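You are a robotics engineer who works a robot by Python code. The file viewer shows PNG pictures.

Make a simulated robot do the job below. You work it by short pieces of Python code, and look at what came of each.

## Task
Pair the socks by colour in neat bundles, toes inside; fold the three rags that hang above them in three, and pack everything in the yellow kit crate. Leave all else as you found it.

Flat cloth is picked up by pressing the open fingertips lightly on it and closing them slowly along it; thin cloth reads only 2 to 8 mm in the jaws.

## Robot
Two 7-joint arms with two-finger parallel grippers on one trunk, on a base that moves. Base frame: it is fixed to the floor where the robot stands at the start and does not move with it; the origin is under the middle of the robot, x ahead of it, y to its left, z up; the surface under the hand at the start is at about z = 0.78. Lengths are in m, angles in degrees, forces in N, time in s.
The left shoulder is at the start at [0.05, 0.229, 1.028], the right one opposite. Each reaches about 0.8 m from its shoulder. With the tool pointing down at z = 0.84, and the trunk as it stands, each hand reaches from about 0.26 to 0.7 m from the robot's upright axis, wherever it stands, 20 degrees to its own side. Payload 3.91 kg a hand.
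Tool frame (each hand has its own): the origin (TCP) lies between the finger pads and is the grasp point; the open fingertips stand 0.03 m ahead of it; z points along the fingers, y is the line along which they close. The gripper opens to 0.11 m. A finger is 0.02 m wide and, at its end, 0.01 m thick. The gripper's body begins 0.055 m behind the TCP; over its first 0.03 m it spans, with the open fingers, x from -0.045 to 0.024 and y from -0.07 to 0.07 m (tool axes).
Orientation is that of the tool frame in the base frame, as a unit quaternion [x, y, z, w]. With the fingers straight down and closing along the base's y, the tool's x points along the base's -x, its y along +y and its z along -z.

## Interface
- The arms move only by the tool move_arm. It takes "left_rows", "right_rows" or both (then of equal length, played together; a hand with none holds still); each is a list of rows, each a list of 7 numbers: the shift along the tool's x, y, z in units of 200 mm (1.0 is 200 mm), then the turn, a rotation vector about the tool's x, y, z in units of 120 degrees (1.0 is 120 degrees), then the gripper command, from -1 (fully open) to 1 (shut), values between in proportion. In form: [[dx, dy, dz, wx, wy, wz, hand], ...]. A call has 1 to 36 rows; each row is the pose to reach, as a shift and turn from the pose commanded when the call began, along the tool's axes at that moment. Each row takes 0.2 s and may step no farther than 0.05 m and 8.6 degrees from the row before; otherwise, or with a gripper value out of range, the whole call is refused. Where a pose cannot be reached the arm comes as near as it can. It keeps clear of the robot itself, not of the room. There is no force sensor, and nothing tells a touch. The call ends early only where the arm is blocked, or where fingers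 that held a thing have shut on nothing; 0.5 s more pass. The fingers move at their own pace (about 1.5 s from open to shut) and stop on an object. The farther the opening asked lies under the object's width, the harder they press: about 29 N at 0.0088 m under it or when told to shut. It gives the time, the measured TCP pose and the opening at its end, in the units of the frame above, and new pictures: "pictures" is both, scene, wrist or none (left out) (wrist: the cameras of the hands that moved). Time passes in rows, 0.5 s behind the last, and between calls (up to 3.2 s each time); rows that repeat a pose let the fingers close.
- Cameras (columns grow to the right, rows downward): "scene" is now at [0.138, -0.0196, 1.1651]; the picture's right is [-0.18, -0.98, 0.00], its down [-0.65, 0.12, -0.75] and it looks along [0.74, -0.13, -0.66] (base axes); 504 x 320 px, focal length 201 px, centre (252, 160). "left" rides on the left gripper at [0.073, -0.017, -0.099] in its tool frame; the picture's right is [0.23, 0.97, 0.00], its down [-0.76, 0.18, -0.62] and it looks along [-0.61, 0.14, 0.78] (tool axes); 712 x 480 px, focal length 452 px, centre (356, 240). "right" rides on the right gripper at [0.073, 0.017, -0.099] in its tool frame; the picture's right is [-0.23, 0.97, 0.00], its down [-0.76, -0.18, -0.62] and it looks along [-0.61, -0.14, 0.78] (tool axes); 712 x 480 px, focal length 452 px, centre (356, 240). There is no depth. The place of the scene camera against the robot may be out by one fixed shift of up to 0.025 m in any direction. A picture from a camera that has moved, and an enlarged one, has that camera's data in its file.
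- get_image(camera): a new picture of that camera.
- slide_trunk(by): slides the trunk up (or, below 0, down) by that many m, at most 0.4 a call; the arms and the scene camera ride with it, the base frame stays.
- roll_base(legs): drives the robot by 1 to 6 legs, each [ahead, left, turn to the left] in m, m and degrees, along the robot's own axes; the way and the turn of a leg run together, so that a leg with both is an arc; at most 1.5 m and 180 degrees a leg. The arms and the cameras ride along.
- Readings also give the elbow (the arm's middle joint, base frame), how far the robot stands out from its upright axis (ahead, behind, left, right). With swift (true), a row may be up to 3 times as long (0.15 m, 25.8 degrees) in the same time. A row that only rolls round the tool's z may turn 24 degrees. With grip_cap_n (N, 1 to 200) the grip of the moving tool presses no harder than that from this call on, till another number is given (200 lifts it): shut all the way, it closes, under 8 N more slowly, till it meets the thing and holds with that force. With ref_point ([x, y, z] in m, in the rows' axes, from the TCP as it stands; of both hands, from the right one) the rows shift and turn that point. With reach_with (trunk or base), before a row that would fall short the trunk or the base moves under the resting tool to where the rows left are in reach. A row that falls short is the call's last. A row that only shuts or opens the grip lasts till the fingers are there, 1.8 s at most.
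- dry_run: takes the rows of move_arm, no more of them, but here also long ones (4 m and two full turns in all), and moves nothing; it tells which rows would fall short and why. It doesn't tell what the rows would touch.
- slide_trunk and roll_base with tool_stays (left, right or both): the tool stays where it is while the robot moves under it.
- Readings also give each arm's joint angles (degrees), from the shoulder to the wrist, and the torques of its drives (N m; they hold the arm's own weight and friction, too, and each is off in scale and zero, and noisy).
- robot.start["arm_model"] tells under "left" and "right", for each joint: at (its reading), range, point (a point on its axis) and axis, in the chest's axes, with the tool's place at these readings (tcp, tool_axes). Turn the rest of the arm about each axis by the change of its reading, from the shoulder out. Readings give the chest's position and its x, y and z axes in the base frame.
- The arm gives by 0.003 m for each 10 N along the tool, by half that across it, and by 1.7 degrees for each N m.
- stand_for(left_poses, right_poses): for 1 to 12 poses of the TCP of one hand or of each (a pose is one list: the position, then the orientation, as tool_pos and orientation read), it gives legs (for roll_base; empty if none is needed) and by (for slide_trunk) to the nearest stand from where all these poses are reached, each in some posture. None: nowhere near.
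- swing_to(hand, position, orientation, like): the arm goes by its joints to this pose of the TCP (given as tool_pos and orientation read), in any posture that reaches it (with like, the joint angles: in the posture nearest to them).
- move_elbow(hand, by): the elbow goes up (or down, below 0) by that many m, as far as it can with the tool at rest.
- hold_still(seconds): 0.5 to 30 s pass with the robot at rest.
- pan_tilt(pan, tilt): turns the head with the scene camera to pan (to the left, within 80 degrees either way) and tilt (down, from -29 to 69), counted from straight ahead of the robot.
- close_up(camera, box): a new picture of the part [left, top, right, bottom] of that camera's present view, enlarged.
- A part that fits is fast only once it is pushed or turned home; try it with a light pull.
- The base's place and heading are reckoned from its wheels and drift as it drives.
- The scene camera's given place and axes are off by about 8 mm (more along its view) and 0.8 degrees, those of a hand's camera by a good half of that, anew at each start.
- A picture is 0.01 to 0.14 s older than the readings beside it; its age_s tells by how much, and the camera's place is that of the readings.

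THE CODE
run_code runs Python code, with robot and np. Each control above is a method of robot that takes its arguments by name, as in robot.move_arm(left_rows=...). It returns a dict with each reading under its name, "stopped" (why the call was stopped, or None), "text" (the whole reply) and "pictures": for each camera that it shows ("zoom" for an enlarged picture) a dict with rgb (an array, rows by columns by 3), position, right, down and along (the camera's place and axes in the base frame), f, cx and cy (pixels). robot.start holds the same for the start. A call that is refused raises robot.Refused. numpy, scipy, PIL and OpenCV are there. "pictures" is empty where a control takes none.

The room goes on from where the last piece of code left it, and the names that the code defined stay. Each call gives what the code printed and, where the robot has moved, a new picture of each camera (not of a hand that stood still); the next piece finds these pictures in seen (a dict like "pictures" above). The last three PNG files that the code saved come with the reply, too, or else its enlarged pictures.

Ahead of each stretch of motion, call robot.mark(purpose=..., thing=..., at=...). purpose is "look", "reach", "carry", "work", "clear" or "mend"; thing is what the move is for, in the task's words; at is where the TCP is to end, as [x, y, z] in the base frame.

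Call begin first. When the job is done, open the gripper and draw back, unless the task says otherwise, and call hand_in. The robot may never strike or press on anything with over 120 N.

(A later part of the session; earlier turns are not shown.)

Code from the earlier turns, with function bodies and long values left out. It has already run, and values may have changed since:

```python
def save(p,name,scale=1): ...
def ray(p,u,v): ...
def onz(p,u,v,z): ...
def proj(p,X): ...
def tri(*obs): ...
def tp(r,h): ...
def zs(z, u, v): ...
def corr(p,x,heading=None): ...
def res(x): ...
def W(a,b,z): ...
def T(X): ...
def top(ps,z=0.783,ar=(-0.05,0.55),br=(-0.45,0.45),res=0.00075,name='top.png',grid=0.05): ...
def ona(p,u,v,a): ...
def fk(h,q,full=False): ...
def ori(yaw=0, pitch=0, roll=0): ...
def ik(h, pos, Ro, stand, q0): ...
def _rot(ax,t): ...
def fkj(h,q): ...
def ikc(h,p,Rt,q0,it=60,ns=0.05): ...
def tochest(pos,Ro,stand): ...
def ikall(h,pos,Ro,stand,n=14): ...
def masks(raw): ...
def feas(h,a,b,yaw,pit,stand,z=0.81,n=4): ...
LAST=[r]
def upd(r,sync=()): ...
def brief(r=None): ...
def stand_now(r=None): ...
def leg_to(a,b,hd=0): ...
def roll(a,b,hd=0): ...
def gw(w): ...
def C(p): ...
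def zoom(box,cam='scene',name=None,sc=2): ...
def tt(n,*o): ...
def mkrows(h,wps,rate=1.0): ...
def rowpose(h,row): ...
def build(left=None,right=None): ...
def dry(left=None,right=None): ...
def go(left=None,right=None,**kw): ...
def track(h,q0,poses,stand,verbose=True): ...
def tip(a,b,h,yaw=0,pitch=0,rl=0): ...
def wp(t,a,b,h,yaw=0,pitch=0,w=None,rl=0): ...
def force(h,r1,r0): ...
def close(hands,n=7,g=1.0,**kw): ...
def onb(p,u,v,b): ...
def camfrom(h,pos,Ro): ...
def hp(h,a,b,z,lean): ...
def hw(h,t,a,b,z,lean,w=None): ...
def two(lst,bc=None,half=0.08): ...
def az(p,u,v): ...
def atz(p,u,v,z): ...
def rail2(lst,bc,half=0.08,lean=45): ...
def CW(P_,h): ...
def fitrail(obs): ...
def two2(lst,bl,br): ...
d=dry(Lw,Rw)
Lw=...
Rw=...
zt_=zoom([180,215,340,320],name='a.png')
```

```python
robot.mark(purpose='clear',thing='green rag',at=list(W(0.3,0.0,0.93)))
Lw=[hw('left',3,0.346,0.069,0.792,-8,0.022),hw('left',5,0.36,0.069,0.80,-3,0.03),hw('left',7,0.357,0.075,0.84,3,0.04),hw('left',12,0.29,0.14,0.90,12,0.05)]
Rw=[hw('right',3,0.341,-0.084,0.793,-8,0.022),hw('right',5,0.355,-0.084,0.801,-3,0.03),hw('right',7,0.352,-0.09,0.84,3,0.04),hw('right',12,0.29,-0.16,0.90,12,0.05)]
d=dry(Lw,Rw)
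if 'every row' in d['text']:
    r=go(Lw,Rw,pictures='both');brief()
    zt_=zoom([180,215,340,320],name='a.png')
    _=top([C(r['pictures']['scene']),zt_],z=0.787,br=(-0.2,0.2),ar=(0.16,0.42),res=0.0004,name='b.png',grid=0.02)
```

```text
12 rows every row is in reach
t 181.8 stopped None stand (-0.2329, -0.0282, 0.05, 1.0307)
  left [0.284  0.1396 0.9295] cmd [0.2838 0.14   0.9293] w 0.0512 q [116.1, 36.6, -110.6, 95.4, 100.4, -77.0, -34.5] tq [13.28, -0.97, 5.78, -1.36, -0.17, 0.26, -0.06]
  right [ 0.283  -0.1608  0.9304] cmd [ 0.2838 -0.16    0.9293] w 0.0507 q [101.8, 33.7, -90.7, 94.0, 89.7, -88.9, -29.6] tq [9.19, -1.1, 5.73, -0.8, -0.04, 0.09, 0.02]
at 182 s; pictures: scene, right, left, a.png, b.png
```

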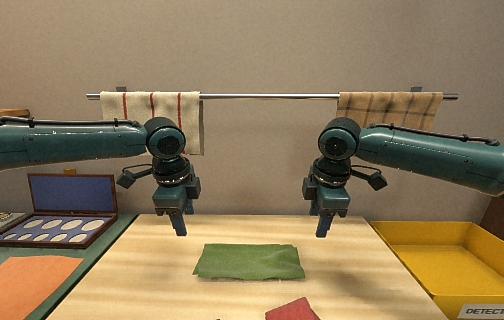

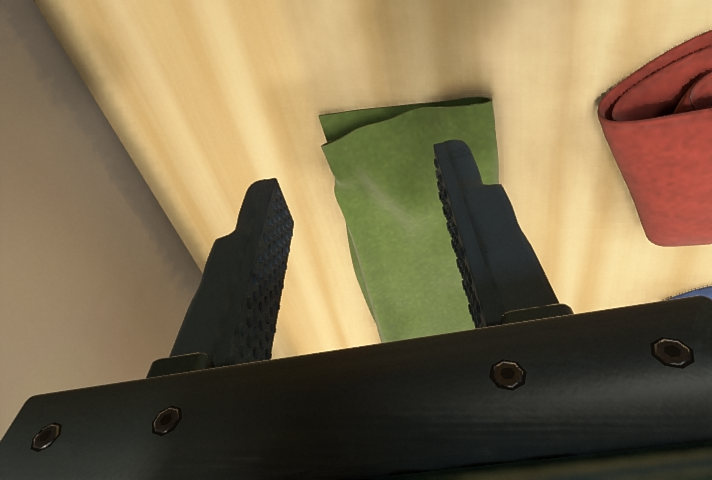

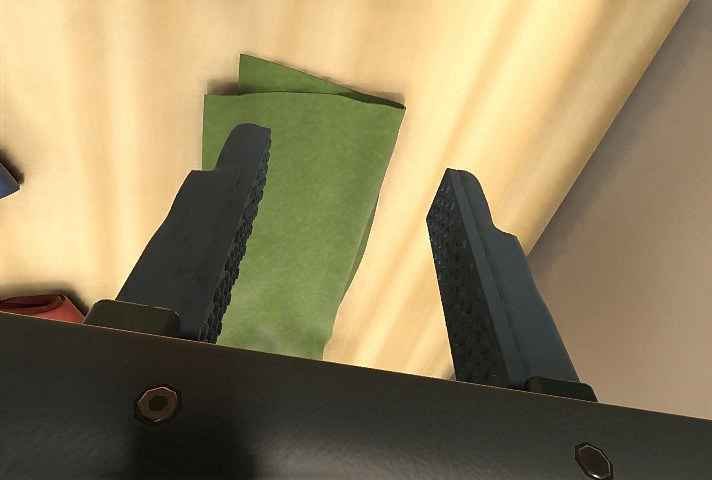

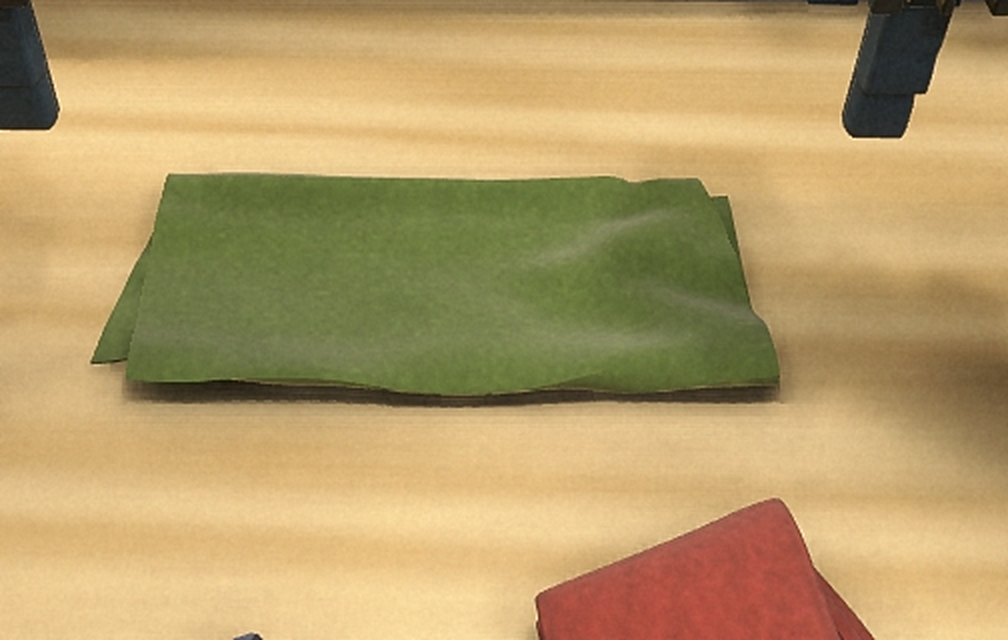

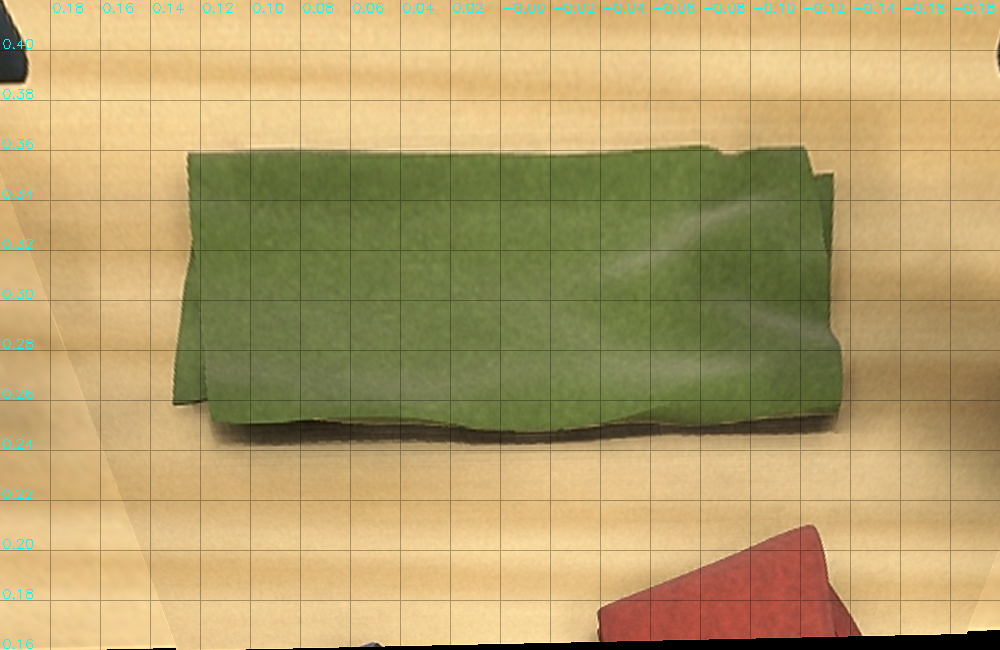

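```python
robot.mark(purpose='reach',thing='striped rag',at=list(W(0.408,0.235,1.18)))
r=roll(-0.233,0.25);brief()
if not r['stopped']:
    Lw,Rw=two([(4,0.29,0.255,0.99,24,0.055,0.13),(11,0.385,0.235,1.225,45,0.06,0.08)])
    d=dry(Lw,Rw)
    if 'every row' in d['text']:
        r=go(Lw,Rw,pictures='both');brief()
        zs_=zoom([175,70,345,180],name='c.png')
```

```text
t 188.7 stopped stopped in leg 1: the robot was blocked (the scanner: something stands in the base's way); the commanded pose is now the measured one stand (-0.2325, 0.2054, -0.35, 1.031)
  left [0.2838 0.3698 0.9292] cmd [0.2838 0.3698 0.9292] w 0.0512 q [116.1, 36.6, -110.6, 95.4, 100.4, -77.0, -34.5] tq [13.11, -0.81, 5.75, -1.79, -0.22, 0.38, -0.12]
  right [0.2825 0.0692 0.9302] cmd [0.2825 0.0692 0.9302] w 0.0507 q [101.8, 33.7, -90.8, 93.9, 89.7, -88.9, -29.6] tq [9.2, -0.32, 5.9, -0.55, -0.02, 0.06, 0.07]
at 189 s; pictures: scene, right, left
```

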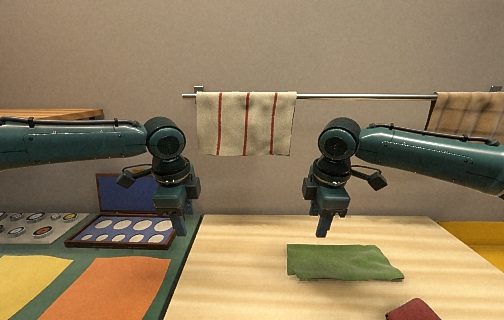

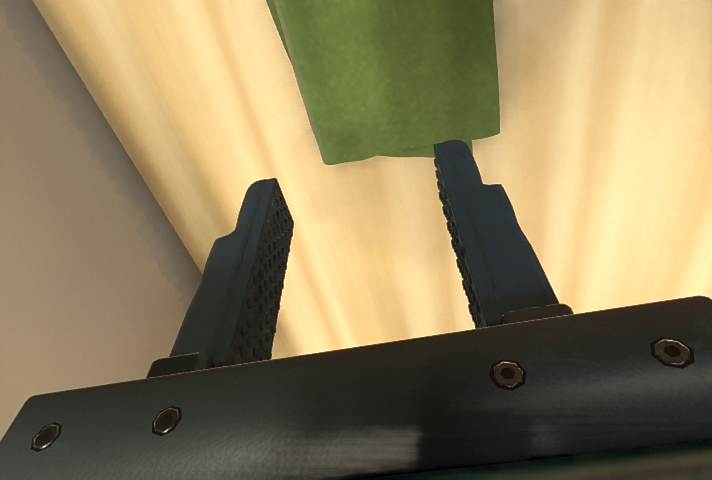

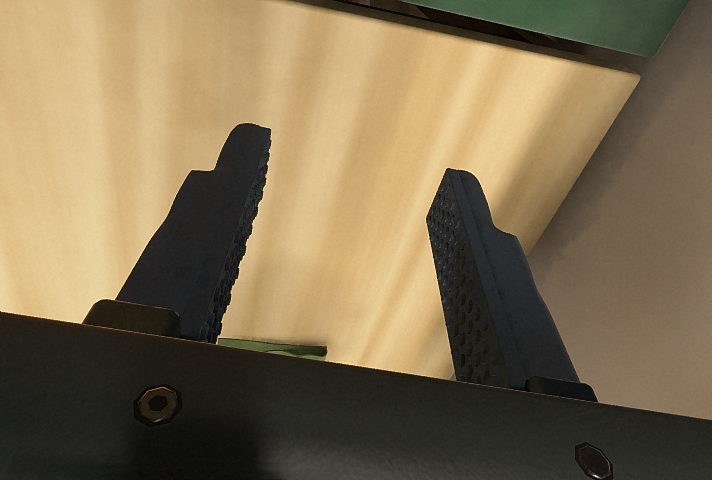

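```python
zs_=zoom([170,75,320,175],name='c.png')
Lw,Rw=two([(4,0.29,0.23,0.99,24,0.05,0.13),(11,0.385,0.24,1.218,45,0.05,0.08)])
d=dry(Lw,Rw)
if 'every row' in d['text']:
    r=go(Lw,Rw,pictures='both');brief()
    za=zoom([300,0,460,100],'right',name='a.png',sc=1);zb=zoom([240,0,400,100],'left',name='b.png',sc=1)
```

```text
11 rows every row is in reach
t 191.4 stopped None stand (-0.2325, 0.2054, -0.35, 1.0305)
  left [0.3636 0.3195 1.2395] cmd [0.3638 0.32   1.2392] w 0.0512 q [134.3, 17.2, -99.0, 59.5, 94.4, -81.8, -48.0] tq [12.89, 0.98, 3.45, -1.89, -0.64, 0.87, -0.09]
  right [0.364  0.1604 1.2394] cmd [0.3638 0.16   1.2392] w 0.0507 q [126.4, 5.3, -82.4, 50.2, 79.2, -89.6, -45.6] tq [8.76, 3.44, 3.38, -0.99, -0.32, 0.47, 0.08]
at 191 s; pictures: scene, right, left, c.png, a.png, b.png
```

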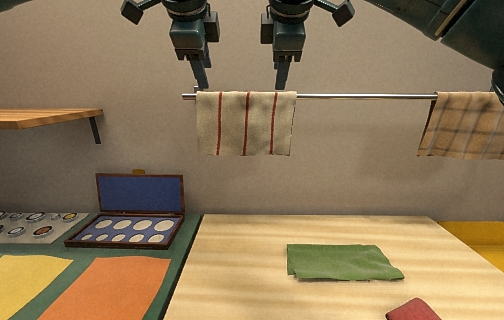

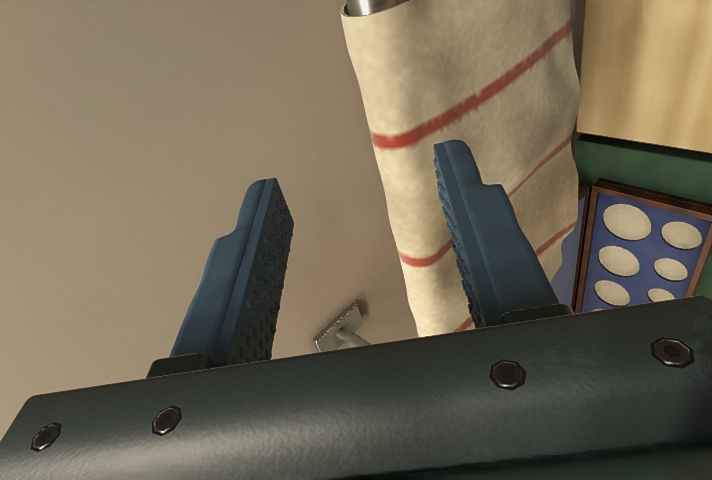

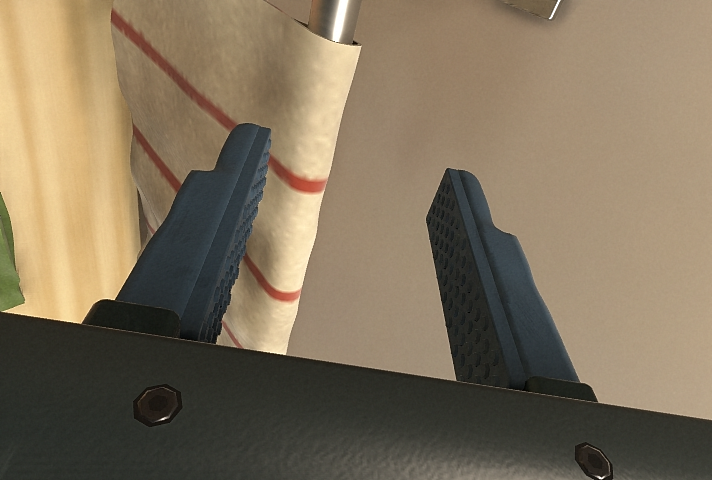

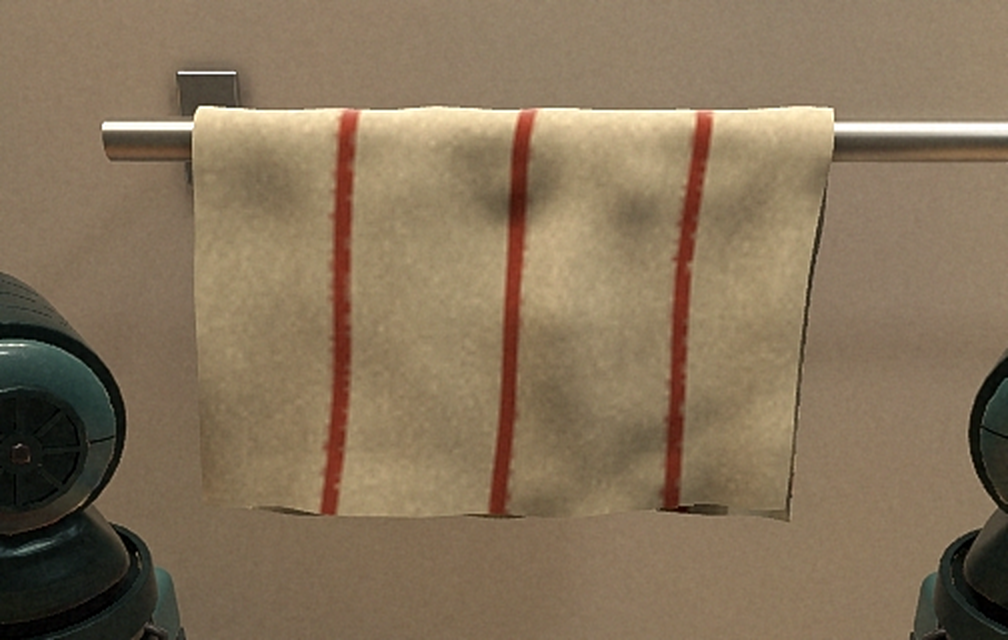

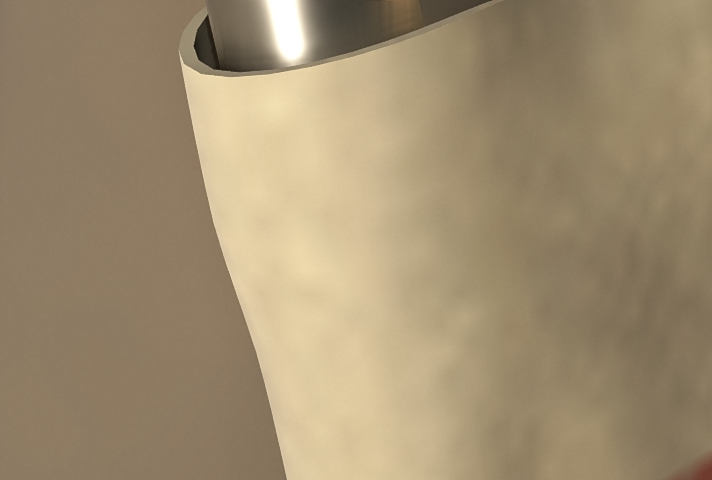

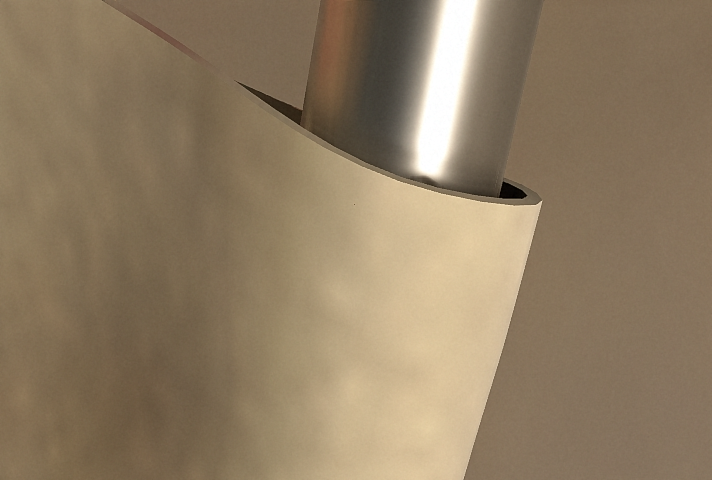

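```python
ZA,ZB=CW(za,'right'),CW(zb,'left')
def rail_from(P_,u,v,z,sg=1,rad=0.0079):
    o,d=az(P_,u,v);n=np.array([-d[1],d[0]]);o=o-sg*rad*n;return o[0]+d[0]*(z-o[1])/d[1]
print('right',rail_from(ZA,207,5,1.175),rail_from(ZA,214,45,1.175))
print('left',rail_from(ZB,541,3,1.1722),rail_from(ZB,505,170,1.1722),rail_from(ZB,321,3,1.1722,-1),rail_from(ZB,304,110,1.1722,-1))
print(fitrail([(ZB,541,3,1),(ZB,505,170,1),(ZB,321,3,-1),(ZB,304,110,-1)]))
print('rail',ona(zs_,450,70.5,0.408),'top',ona(zs_,98,54,0.408),ona(zs_,416,54,0.408))
print('front',[ona(zs_,u/2,v/2,0.399) for u,v in [(205,505),(330,514),(570,517),(790,512)]])
print('back',[ona(zs_,u/2,v/2,0.418) for u,v in [(300,513),(500,518),(700,513),(790,521)]])
```

```text
right 0.4081578937007382 0.4083847551537313
left 0.4098680719401364 0.4098644709762964 0.4096718996843496 0.4096159525415205
(array([0.2921, 1.29  , 0.    ]), array([-0., -0., -0., -0.]))
rail [0.408  0.0919 1.1826] top [0.408  0.3531 1.1939] [0.408  0.1179 1.1941]
front [array([0.399 , 0.3613, 1.0416]), array([0.399 , 0.3106, 1.0381]), array([0.399 , 0.2133, 1.0375]), array([0.399 , 0.1248, 1.0403])]
back [array([0.418 , 0.3271, 1.032 ]), array([0.418 , 0.2428, 1.0304]), array([0.418 , 0.1589, 1.0332]), array([0.418 , 0.1211, 1.0299])]
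at 191 s; pictures: none, as the robot has not moved
```

```python
RAIL={'left':np.array([0.4098,1.1722]),'right':np.array([0.4083,1.175])}
BC=0.2365;RF=LAST[0]
robot.mark(purpose='work',thing='striped rag',at=list(W(0.40,BC,1.18)))
Lw,Rw=rail2([(3,-0.004,0.037,0.051),(5,0.004,0.0441,0.051),(8,0.024,0.0441,0.051),(10,0.030,0.033,0.062),(13,0.068,0.015,0.075),(15,0.068,0.0065,0.075)],BC,half=0.078)
d=dry(Lw,Rw)
if 'every row' in d['text']:
    r=go(Lw,Rw,pictures='both');brief();print(force('left',r,RF),force('right',r,RF))
    zs_=zoom([170,75,320,195],name='c.png')
```

```text
15 rows every row is in reach
t 194.7 stopped None stand (-0.2324, 0.2055, -0.35, 1.0309)
  left [0.4157 0.3144 1.1247] cmd [0.4147 0.3145 1.1234] w 0.0758 q [124.6, 19.2, -105.3, 67.1, 87.8, -68.9, -40.3] tq [12.92, 0.39, 3.79, -1.68, 0.15, -0.03, -0.04]
  right [0.4147 0.1582 1.127 ] cmd [0.4132 0.1585 1.1262] w 0.0759 q [115.2, 9.4, -87.6, 59.2, 73.5, -79.2, -39.2] tq [8.73, 0.81, 4.31, -0.67, 0.12, -0.17, -0.05]
[ 7.5011 -0.9202  0.9807] [ 5.5902 -0.1915  0.4352]
at 195 s; pictures: scene, right, left, c.png
```

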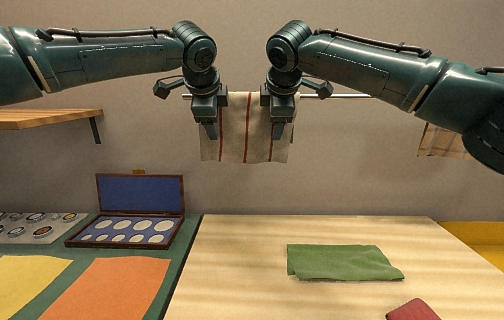

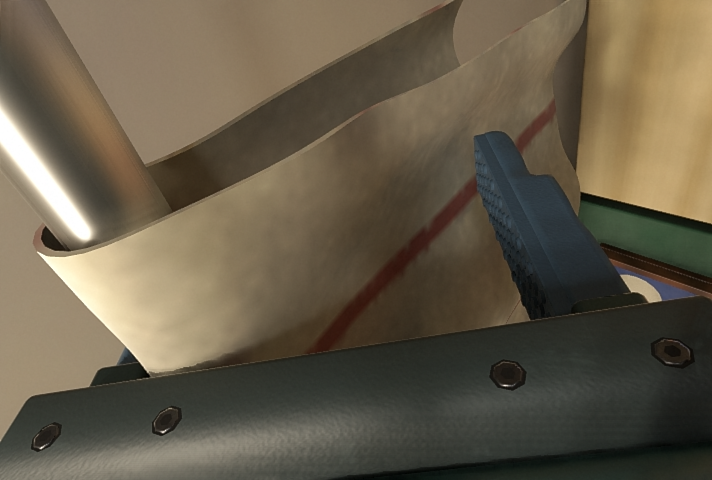

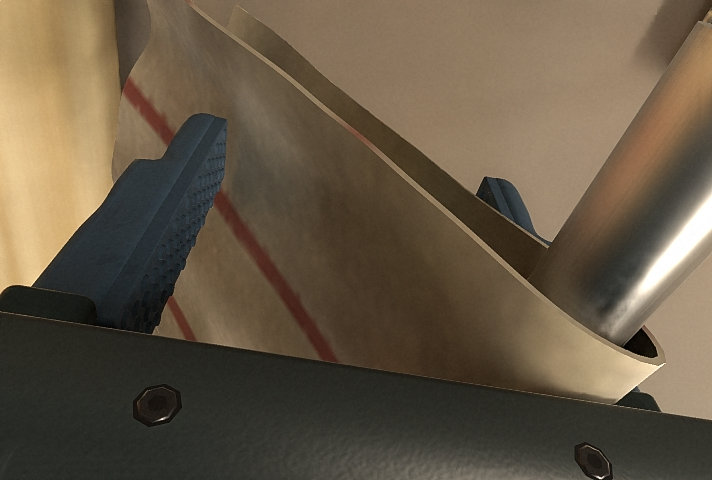

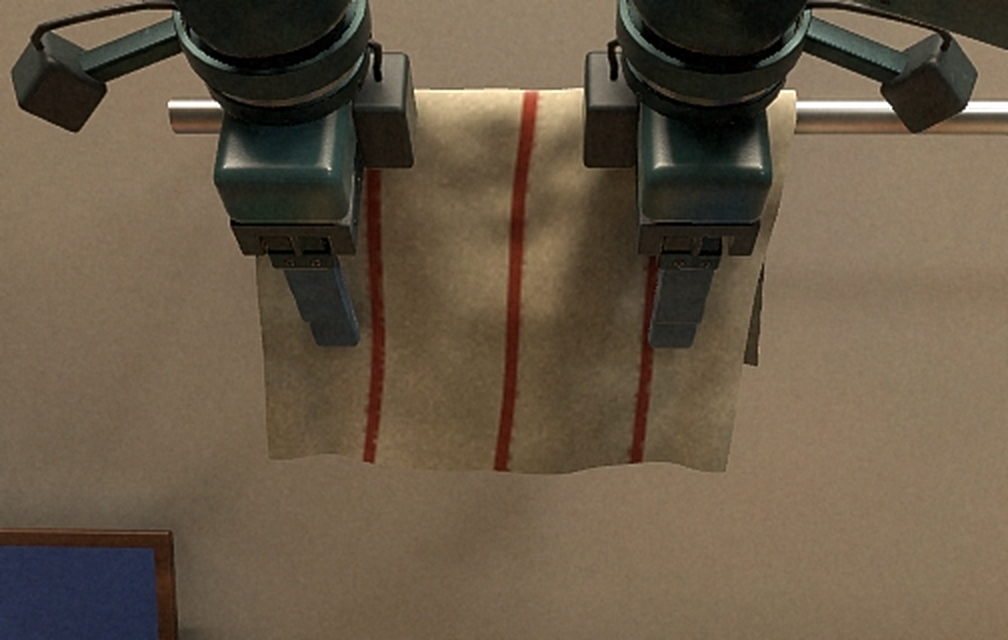

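```python
print('back',ona(zs_,378.5,183,0.435),'front',[ona(zs_,u/2,v/2,0.42) for u,v in [(270,459),(500,471),(726,470)]])
def feed(d0,d1,w0,w1,n,lead=1.0,npad=0.0060):
    lst=[]
    for k in range(1,n+1):
        f=k/n;fl=min(1,(k+lead)/n)
        lst.append((k,d0+(d1-d0)*f,npad,w0+(w1-w0)*fl,w0+(w1-w0)*f))
    return lst
Lw,Rw=rail2(feed(0.068,0.040,0.075,0.048,6,lead=0.7),BC,half=0.078)
r=go(Lw,Rw,pictures='both');brief();print(force('left',r,RF),force('right',r,RF))
zs_=zoom([170,75,320,195],name='c.png')
```

```text
back [0.435  0.1131 1.0605] front [array([0.42  , 0.3616, 1.0137]), array([0.42  , 0.2435, 1.0081]), array([0.42  , 0.1279, 1.0096])]
t 197.3 stopped None stand (-0.2327, 0.2055, -0.35, 1.0306)
  left [0.4058 0.3151 1.1532] cmd [0.4041 0.3145 1.1524] w 0.0493 q [126.7, 18.8, -103.2, 65.2, 89.4, -72.3, -42.4] tq [13.02, -0.17, 3.92, -0.64, 0.21, 0.1, -0.04]
  right [0.4049 0.1574 1.1554] cmd [0.4026 0.1585 1.1552] w 0.0493 q [117.7, 8.5, -85.9, 57.0, 74.7, -82.2, -41.0] tq [8.92, 0.13, 3.87, 1.11, 0.41, -0.24, 0.05]
[7.3357 0.2674 1.3071] [ 7.3719 -1.1985  1.1106]
at 197 s; pictures: scene, right, left, c.png
```

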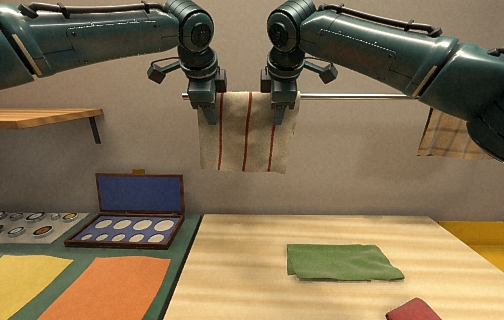

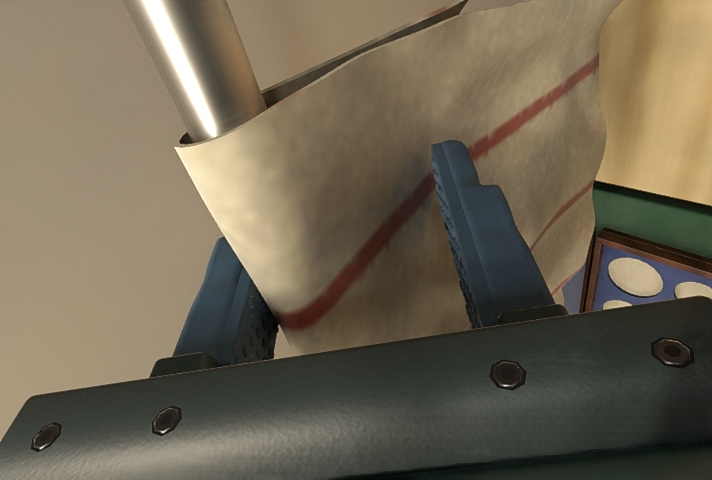

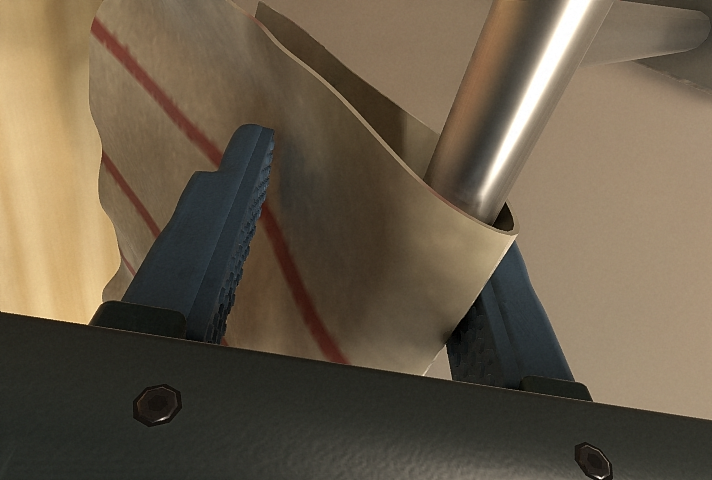

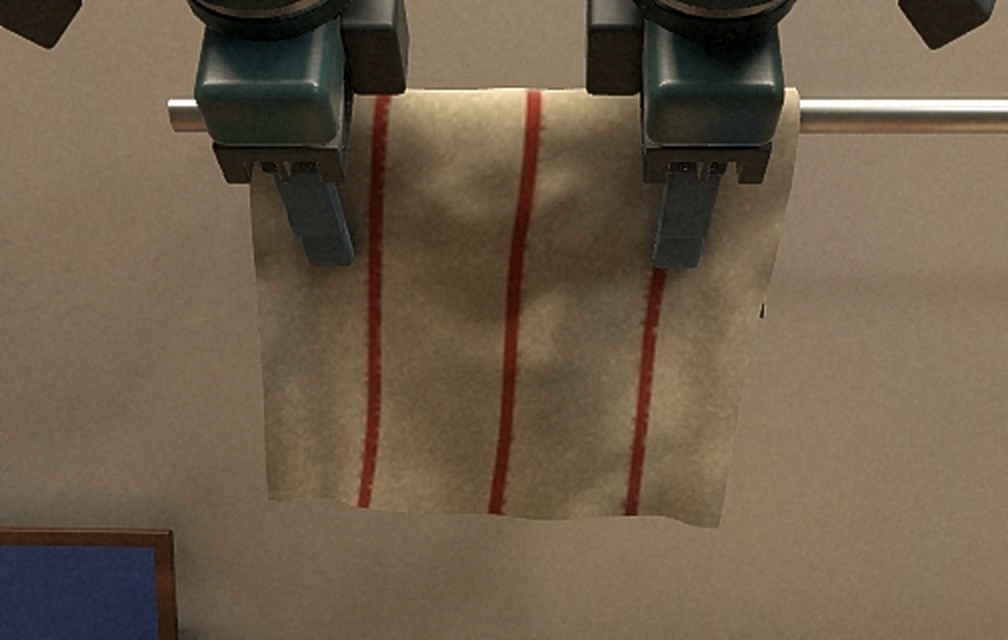

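```python
print('back R',ona(zs_,381,159,0.425),'front',[ona(zs_,u/2,v/2,0.412) for u,v in [(270,498),(365,507),(500,515),(632,515),(718,527)]])
GL,GRt=CW(r['pictures']['left'],'left'),CW(r['pictures']['right'],'right')
tt('back R',(zs_,381,159),(GRt,461,12))
print('back L',onb(GL,259,3,0.355),onb(GL,259,3,0.36),onb(GL,259,3,0.35))
print('front a',[atz(GL,u,v,0.985)[0] for u,v in [(92,40),(98,190),(105,290)]],[atz(GRt,u,v,0.98)[0] for u,v in [(600,50),(606,140),(594,230)]])
```

```text
back R [0.425  0.1143 1.087 ] front [array([0.412 , 0.3612, 0.9948]), array([0.412 , 0.3126, 0.9903]), array([0.412 , 0.2433, 0.9864]), array([0.412 , 0.1757, 0.987 ]), array([0.412 , 0.1315, 0.9807])]
back R [0.4112 0.1184 1.091 ] [0.0017, 0.0017]
back L [0.3994 0.355  1.1157] [0.3866 0.36   1.1329] [0.4122 0.35   1.0985]
front a [0.4107, 0.4044, 0.4002] [0.4149, 0.4075, 0.4085]
at 197 s; pictures: none, as the robot has not moved
```

```python
def feed2(d0,d1,w0,n=7):
    lst=[]
    for k in range(1,n+1):
        f=k/n;fl=min(1,(k+0.8)/n);wg=w0+(0.016-w0)*f
        lst.append((k,d0+(d1-d0)*f,0.0058 if k<n-1 else (0.0068 if k==n-1 else 0.008),w0+(0.013-w0)*fl,wg))
    lst.append((n+1,d1,0.008,0.013,0.016))
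    return lst
Lw=rail2(feed2(0.04,0.010,0.048),BC,half=0.078)[0];Rw=rail2(feed2(0.04,0.018,0.048),BC,half=0.078)[1]
r=go(Lw,Rw,pictures='both');brief();print(force('left',r,RF),force('right',r,RF))
zs_=zoom([170,75,320,195],name='c.png')
```

```text
t 200.7 stopped None stand (-0.2328, 0.2055, -0.35, 1.0307)
  left [0.3985 0.315  1.1825] cmd [0.3957 0.3145 1.1863] w 0.0181 q [128.6, 17.4, -101.4, 61.8, 90.6, -75.8, -45.0] tq [17.62, 0.55, 6.13, -2.29, -0.49, 0.87, 0.04]
  right [0.4031 0.1575 1.1797] cmd [0.3998 0.1585 1.1835] w 0.0182 q [120.5, 6.4, -86.3, 52.1, 77.3, -83.3, -44.0] tq [12.28, 0.84, 5.18, -0.22, -0.16, 0.57, 0.17]
[ 6.9322  0.4687 -6.4299] [ 5.3304 -1.9311 -4.6522]
at 201 s; pictures: scene, right, left, c.png
```

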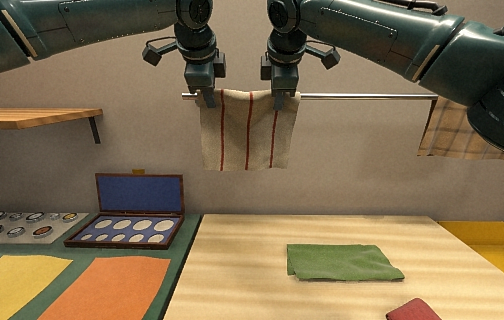

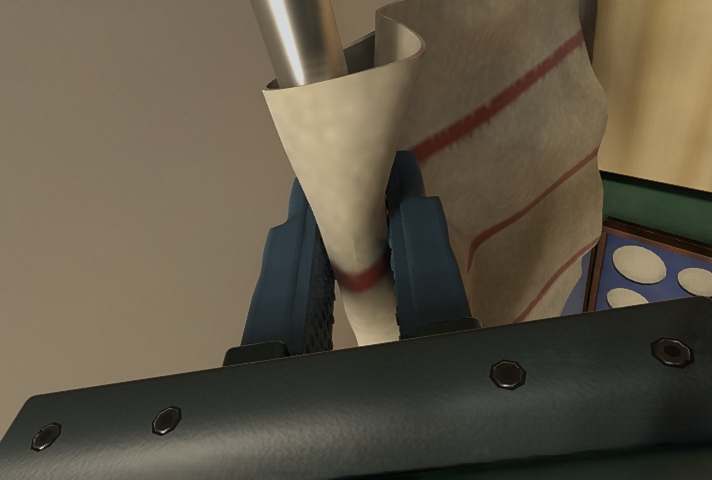

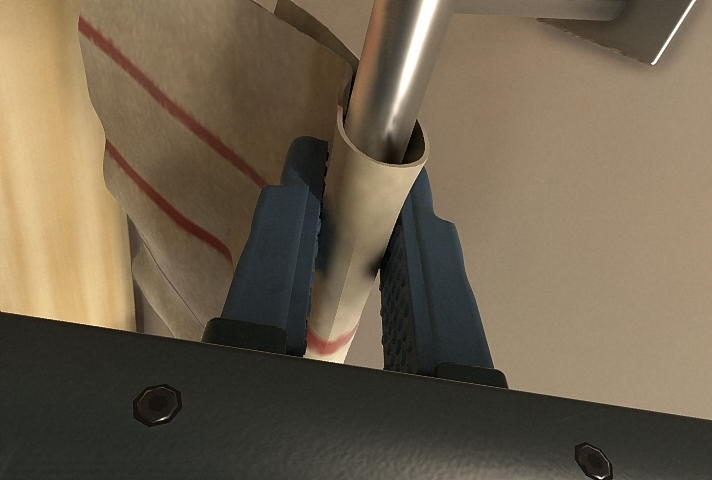

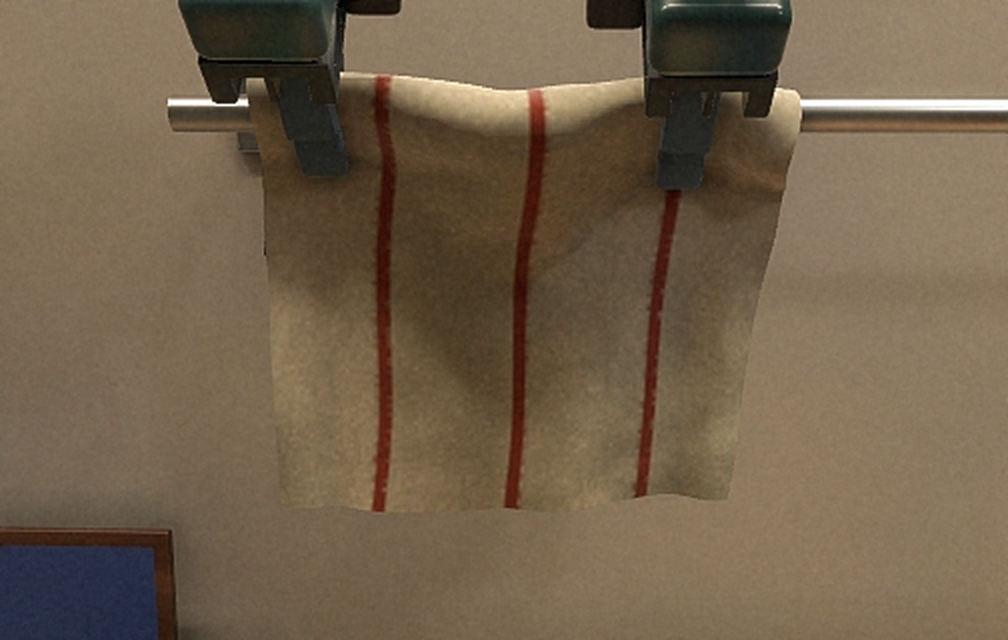

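```python
def slack(d):
    return [(1,d,0.005,0.016,0.02),(2,d,0.0055,0.028,0.032),(3,d,0.006,0.042,0.042),(5,d,0.0058,0.042,0.042),(6,d,0.0058,0.031,0.036),(7,d,0.0058,0.024,0.029),(8,d,0.0062,0.017,0.022),(9,d,0.008,0.013,0.016),(10,d,0.008,0.013,0.016)]
Lw=rail2(slack(0.013),BC,half=0.078)[0];Rw=rail2(slack(0.021),BC,half=0.078)[1]
r=go(Lw,Rw,pictures='both');brief();print(force('left',r,RF),force('right',r,RF))
zs_=zoom([170,75,320,195],name='c.png')
```

```text
t 204.0 stopped None stand (-0.2329, 0.2055, -0.35, 1.0305)
  left [0.3961 0.3147 1.1845] cmd [0.3978 0.3145 1.1842] w 0.0181 q [129.1, 17.2, -102.2, 61.6, 91.6, -75.3, -45.3] tq [13.37, -0.19, 4.38, -2.87, -0.53, 1.11, -0.08]
  right [0.4014 0.1573 1.1811] cmd [0.4019 0.1585 1.1814] w 0.0182 q [120.3, 6.7, -85.8, 52.6, 76.8, -83.0, -44.0] tq [9.77, 1.05, 4.6, -0.5, -0.11, 0.63, 0.12]
[ 0.0216  1.3947 -1.1559] [ 2.113  -2.2142 -1.4714]
at 204 s; pictures: scene, c.png
```

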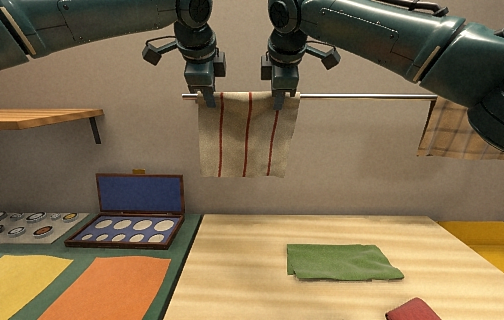

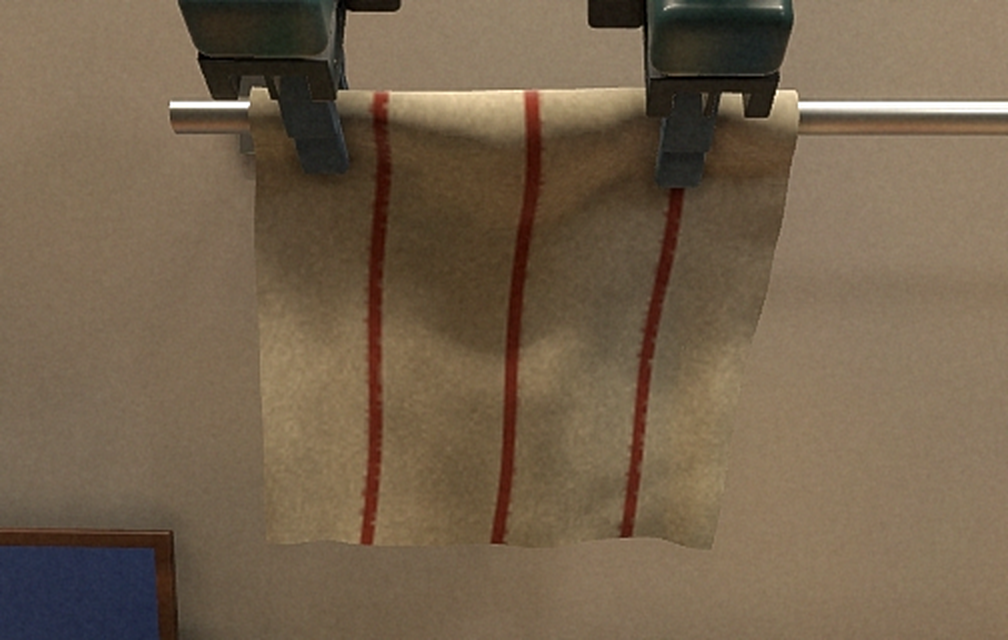

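```python
robot.mark(purpose='carry',thing='striped rag',at=list(W(0.25,0.265,1.05)))
Lw=rail2([(1,0.012,None,0.0),(4,0.002,None,0.0),(7,-0.008,None,0.0),(9,-0.02,None,0.0)],BC,half=0.078)[0]
Rw=rail2([(1,0.019,None,0.0),(4,0.003,None,0.0),(7,-0.008,None,0.0),(9,-0.02,None,0.0)],BC,half=0.078)[1]
r=go(Lw,Rw,pictures='both');brief();print(force('left',r,RF),force('right',r,RF))
zs_=zoom([170,60,320,195],name='c.png')
```

```text
t 206.6 stopped None stand (-0.2325, 0.2054, -0.35, 1.031)
  left [0.3745 0.3137 1.2077] cmd [0.3744 0.3145 1.2076] w 0.0029 q [131.9, 18.4, -100.5, 64.1, 92.2, -78.4, -44.4] tq [13.11, 0.11, 4.12, -2.51, -0.62, 0.76, -0.11]
  right [0.374  0.1589 1.2101] cmd [0.3729 0.1585 1.2104] w 0.0072 q [123.5, 7.5, -83.6, 55.1, 78.1, -87.4, -43.0] tq [9.78, 2.68, 4.29, -1.08, -0.34, 0.37, -0.02]
[ 1.0272  0.1769 -0.4803] [ 2.006  -0.0443 -1.4583]
at 207 s; pictures: scene, right, left, c.png
```

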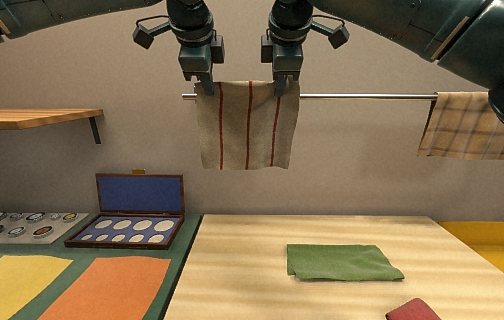

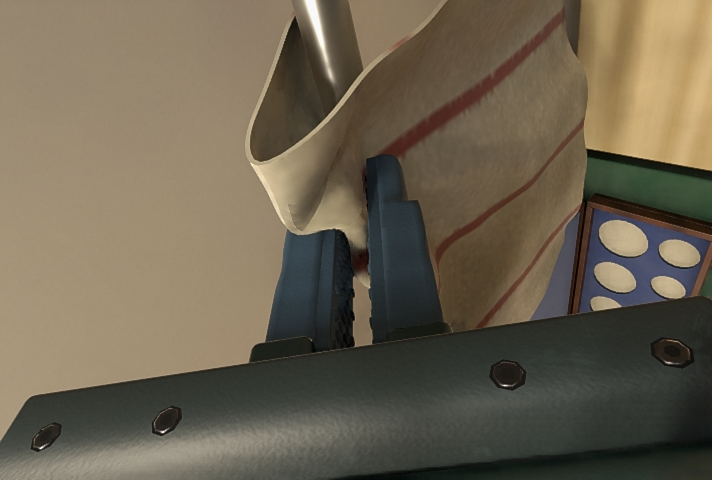

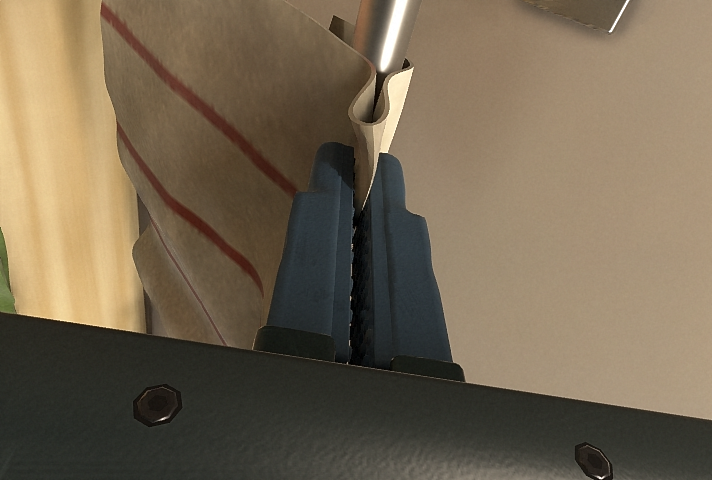

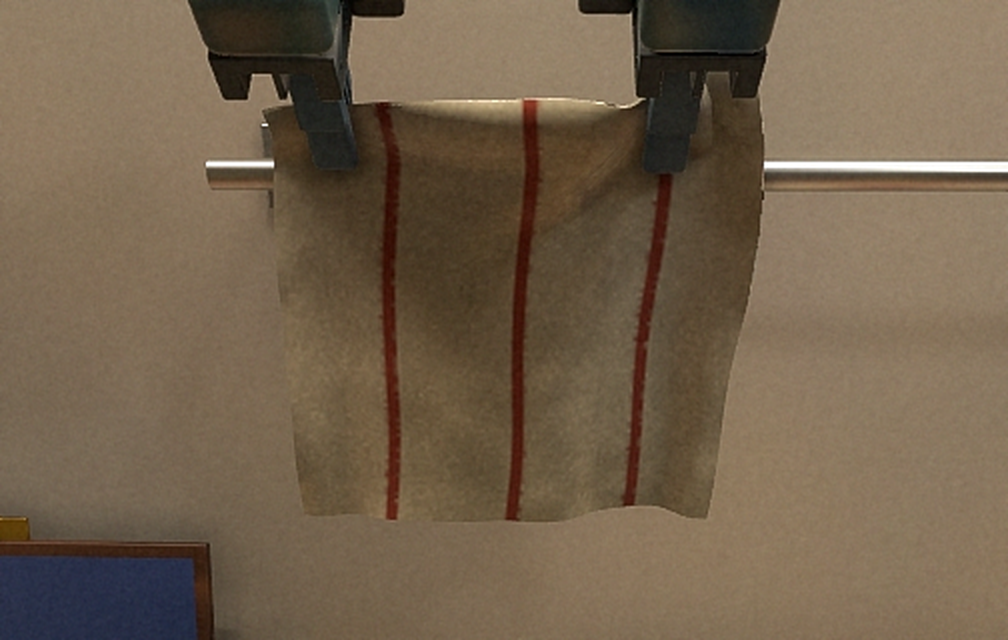

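```python
Lw,Rw=two([(3,0.345,BC,1.205,43,None),(6,0.295,0.247,1.165,35,None),(11,0.262,0.262,1.02,20,None)],half=0.078)
d=dry(Lw,Rw)
if 'every row' in d['text']:
    r=go(Lw,Rw,pictures='both');brief()
    zt_=zoom([130,130,330,290],name='a.png')
```

```text
11 rows every row is in reach
t 211.7 stopped None stand (-0.2325, 0.2054, -0.35, 1.0313)
  left [0.2512 0.3399 1.0484] cmd [0.2517 0.34   1.0482] w 0.0029 q [128.5, 34.8, -104.0, 98.4, 104.6, -84.9, -28.9] tq [11.1, -0.88, 5.33, -2.66, -0.37, 0.36, -0.1]
  right [0.252  0.184  1.0475] cmd [0.2517 0.184  1.0482] w 0.0064 q [113.0, 15.9, -83.9, 87.4, 92.5, -97.1, -18.2] tq [8.54, 2.15, 5.71, -2.0, -0.23, 0.12, -0.06]
at 212 s; pictures: scene, right, left, a.png
```

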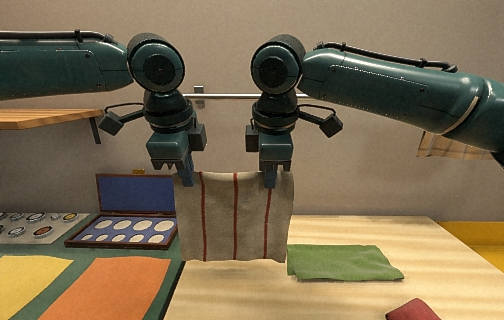

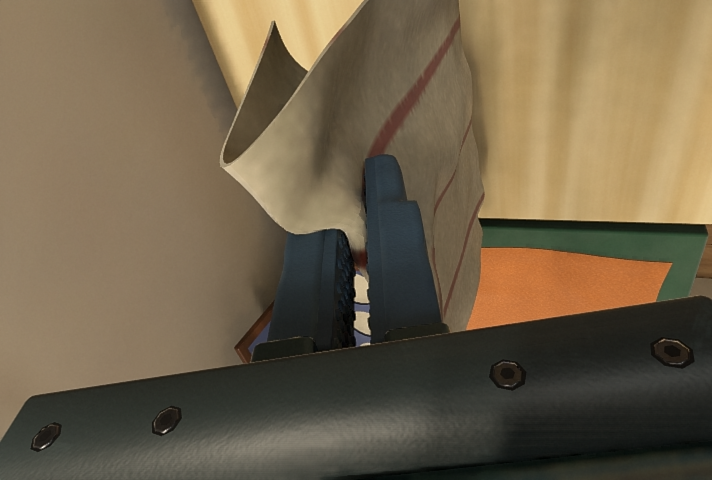

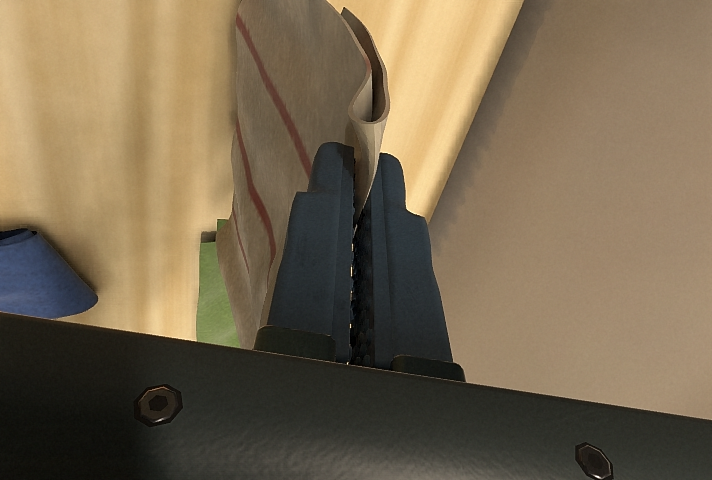

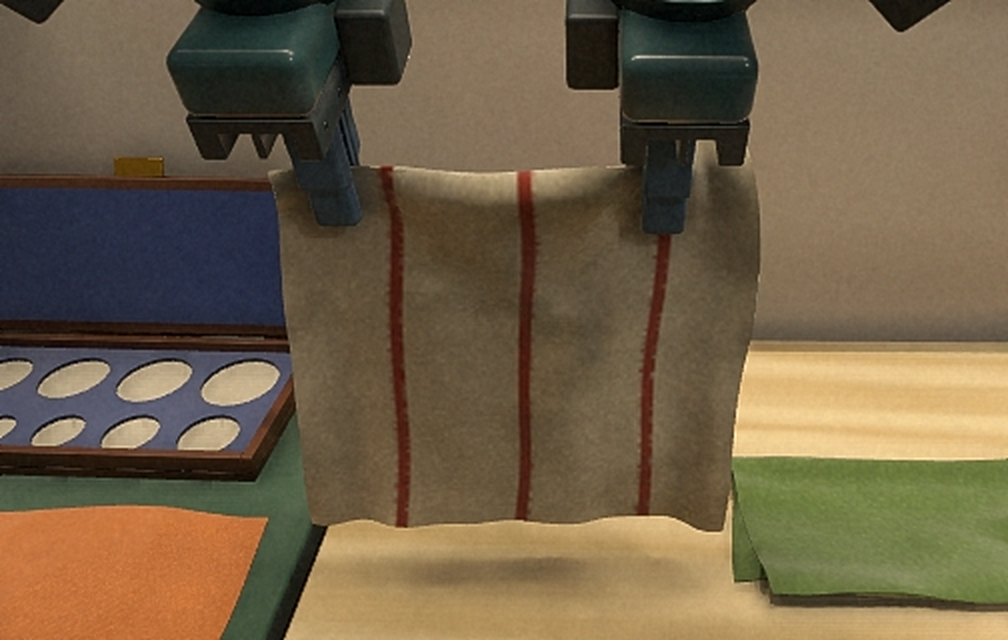

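```python
GL,GRt=CW(r['pictures']['left'],'left'),CW(r['pictures']['right'],'right')
print([ona(zt_,u/2,v/2,0.262) for u,v in [(313,524),(402,527),(522,520),(645,515),(722,531),(270,172),(450,172),(340,224),(665,233)]])
print('hem a',[atz(GL,u,v,0.82)[0] for u,v in [(240,5),(236,125),(232,210),(222,270)]],[atz(GRt,u,v,0.82)[0] for u,v in [(459,15),(472,90),(484,195),(478,290)]])
for b in (0.14,0.145,0.15): print('back R',onb(GRt,273,20,b),'apex',onb(GRt,222,165,b))
for b in (0.375,0.38,0.385): print('back L',onb(GL,344,8,b),'apex',onb(GL,372,125,b))
```

```text
[array([0.262 , 0.3815, 0.8246]), array([0.262 , 0.3295, 0.8234]), array([0.262 , 0.2594, 0.8302]), array([0.262 , 0.1886, 0.8355]), array([0.262 , 0.144 , 0.8245]), array([0.262 , 0.3758, 1.0482]), array([0.262 , 0.2879, 1.049 ]), array([0.262 , 0.3445, 1.0202]), array([0.262, 0.183, 1.017])]
hem a [0.2589, 0.2614, 0.2628, 0.2577] [0.2658, 0.2614, 0.2583, 0.2704]
back R [0.2965 0.14   0.9845] apex [0.2531 0.14   1.0814]
back R [0.312  0.145  0.9599] apex [0.2614 0.145  1.0729]
back R [0.3276 0.15   0.9352] apex [0.2697 0.15   1.0645]
back L [0.2616 0.375  0.9849] apex [0.2405 0.375  1.0621]
back L [0.2526 0.38   1.0081] apex [0.235  0.38   1.0725]
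back L [0.2436 0.385  1.0314] apex [0.2296 0.385  1.0829]
at 212 s; pictures: none, as the robot has not moved
```

```python
robot.mark(purpose='work',thing='striped rag',at=list(W(0.232,0.265,0.82)))
Lw,Rw=two([(2,0.27,0.265,0.995,20,None),(4,0.256,0.265,0.970,18,None),(7,0.203,0.265,0.919,12,None),(10,0.152,0.265,0.874,6,None)],half=0.079)
d=dry(Lw,Rw)
if 'every row' in d['text']:
    r=go(Lw,Rw,pictures='both');brief()
    zt_=zoom([130,200,330,320],name='a.png')
```

```text
10 rows every row is in reach
t 214.2 stopped None stand (-0.2325, 0.2054, -0.35, 1.0306)
  left [0.1486 0.3441 0.9038] cmd [0.1489 0.344  0.9038] w 0.0029 q [119.6, 41.5, -110.7, 122.0, 102.8, -77.4, -14.0] tq [9.99, -1.5, 5.07, -1.53, -0.05, 0.24, -0.12]
  right [0.1491 0.1865 0.9042] cmd [0.1489 0.186  0.9038] w 0.0064 q [100.0, 19.9, -88.7, 109.5, 94.7, -91.4, -0.2] tq [7.56, 0.95, 5.84, -0.74, 0.07, -0.04, 0.04]
at 214 s; pictures: scene, right, left, a.png
```

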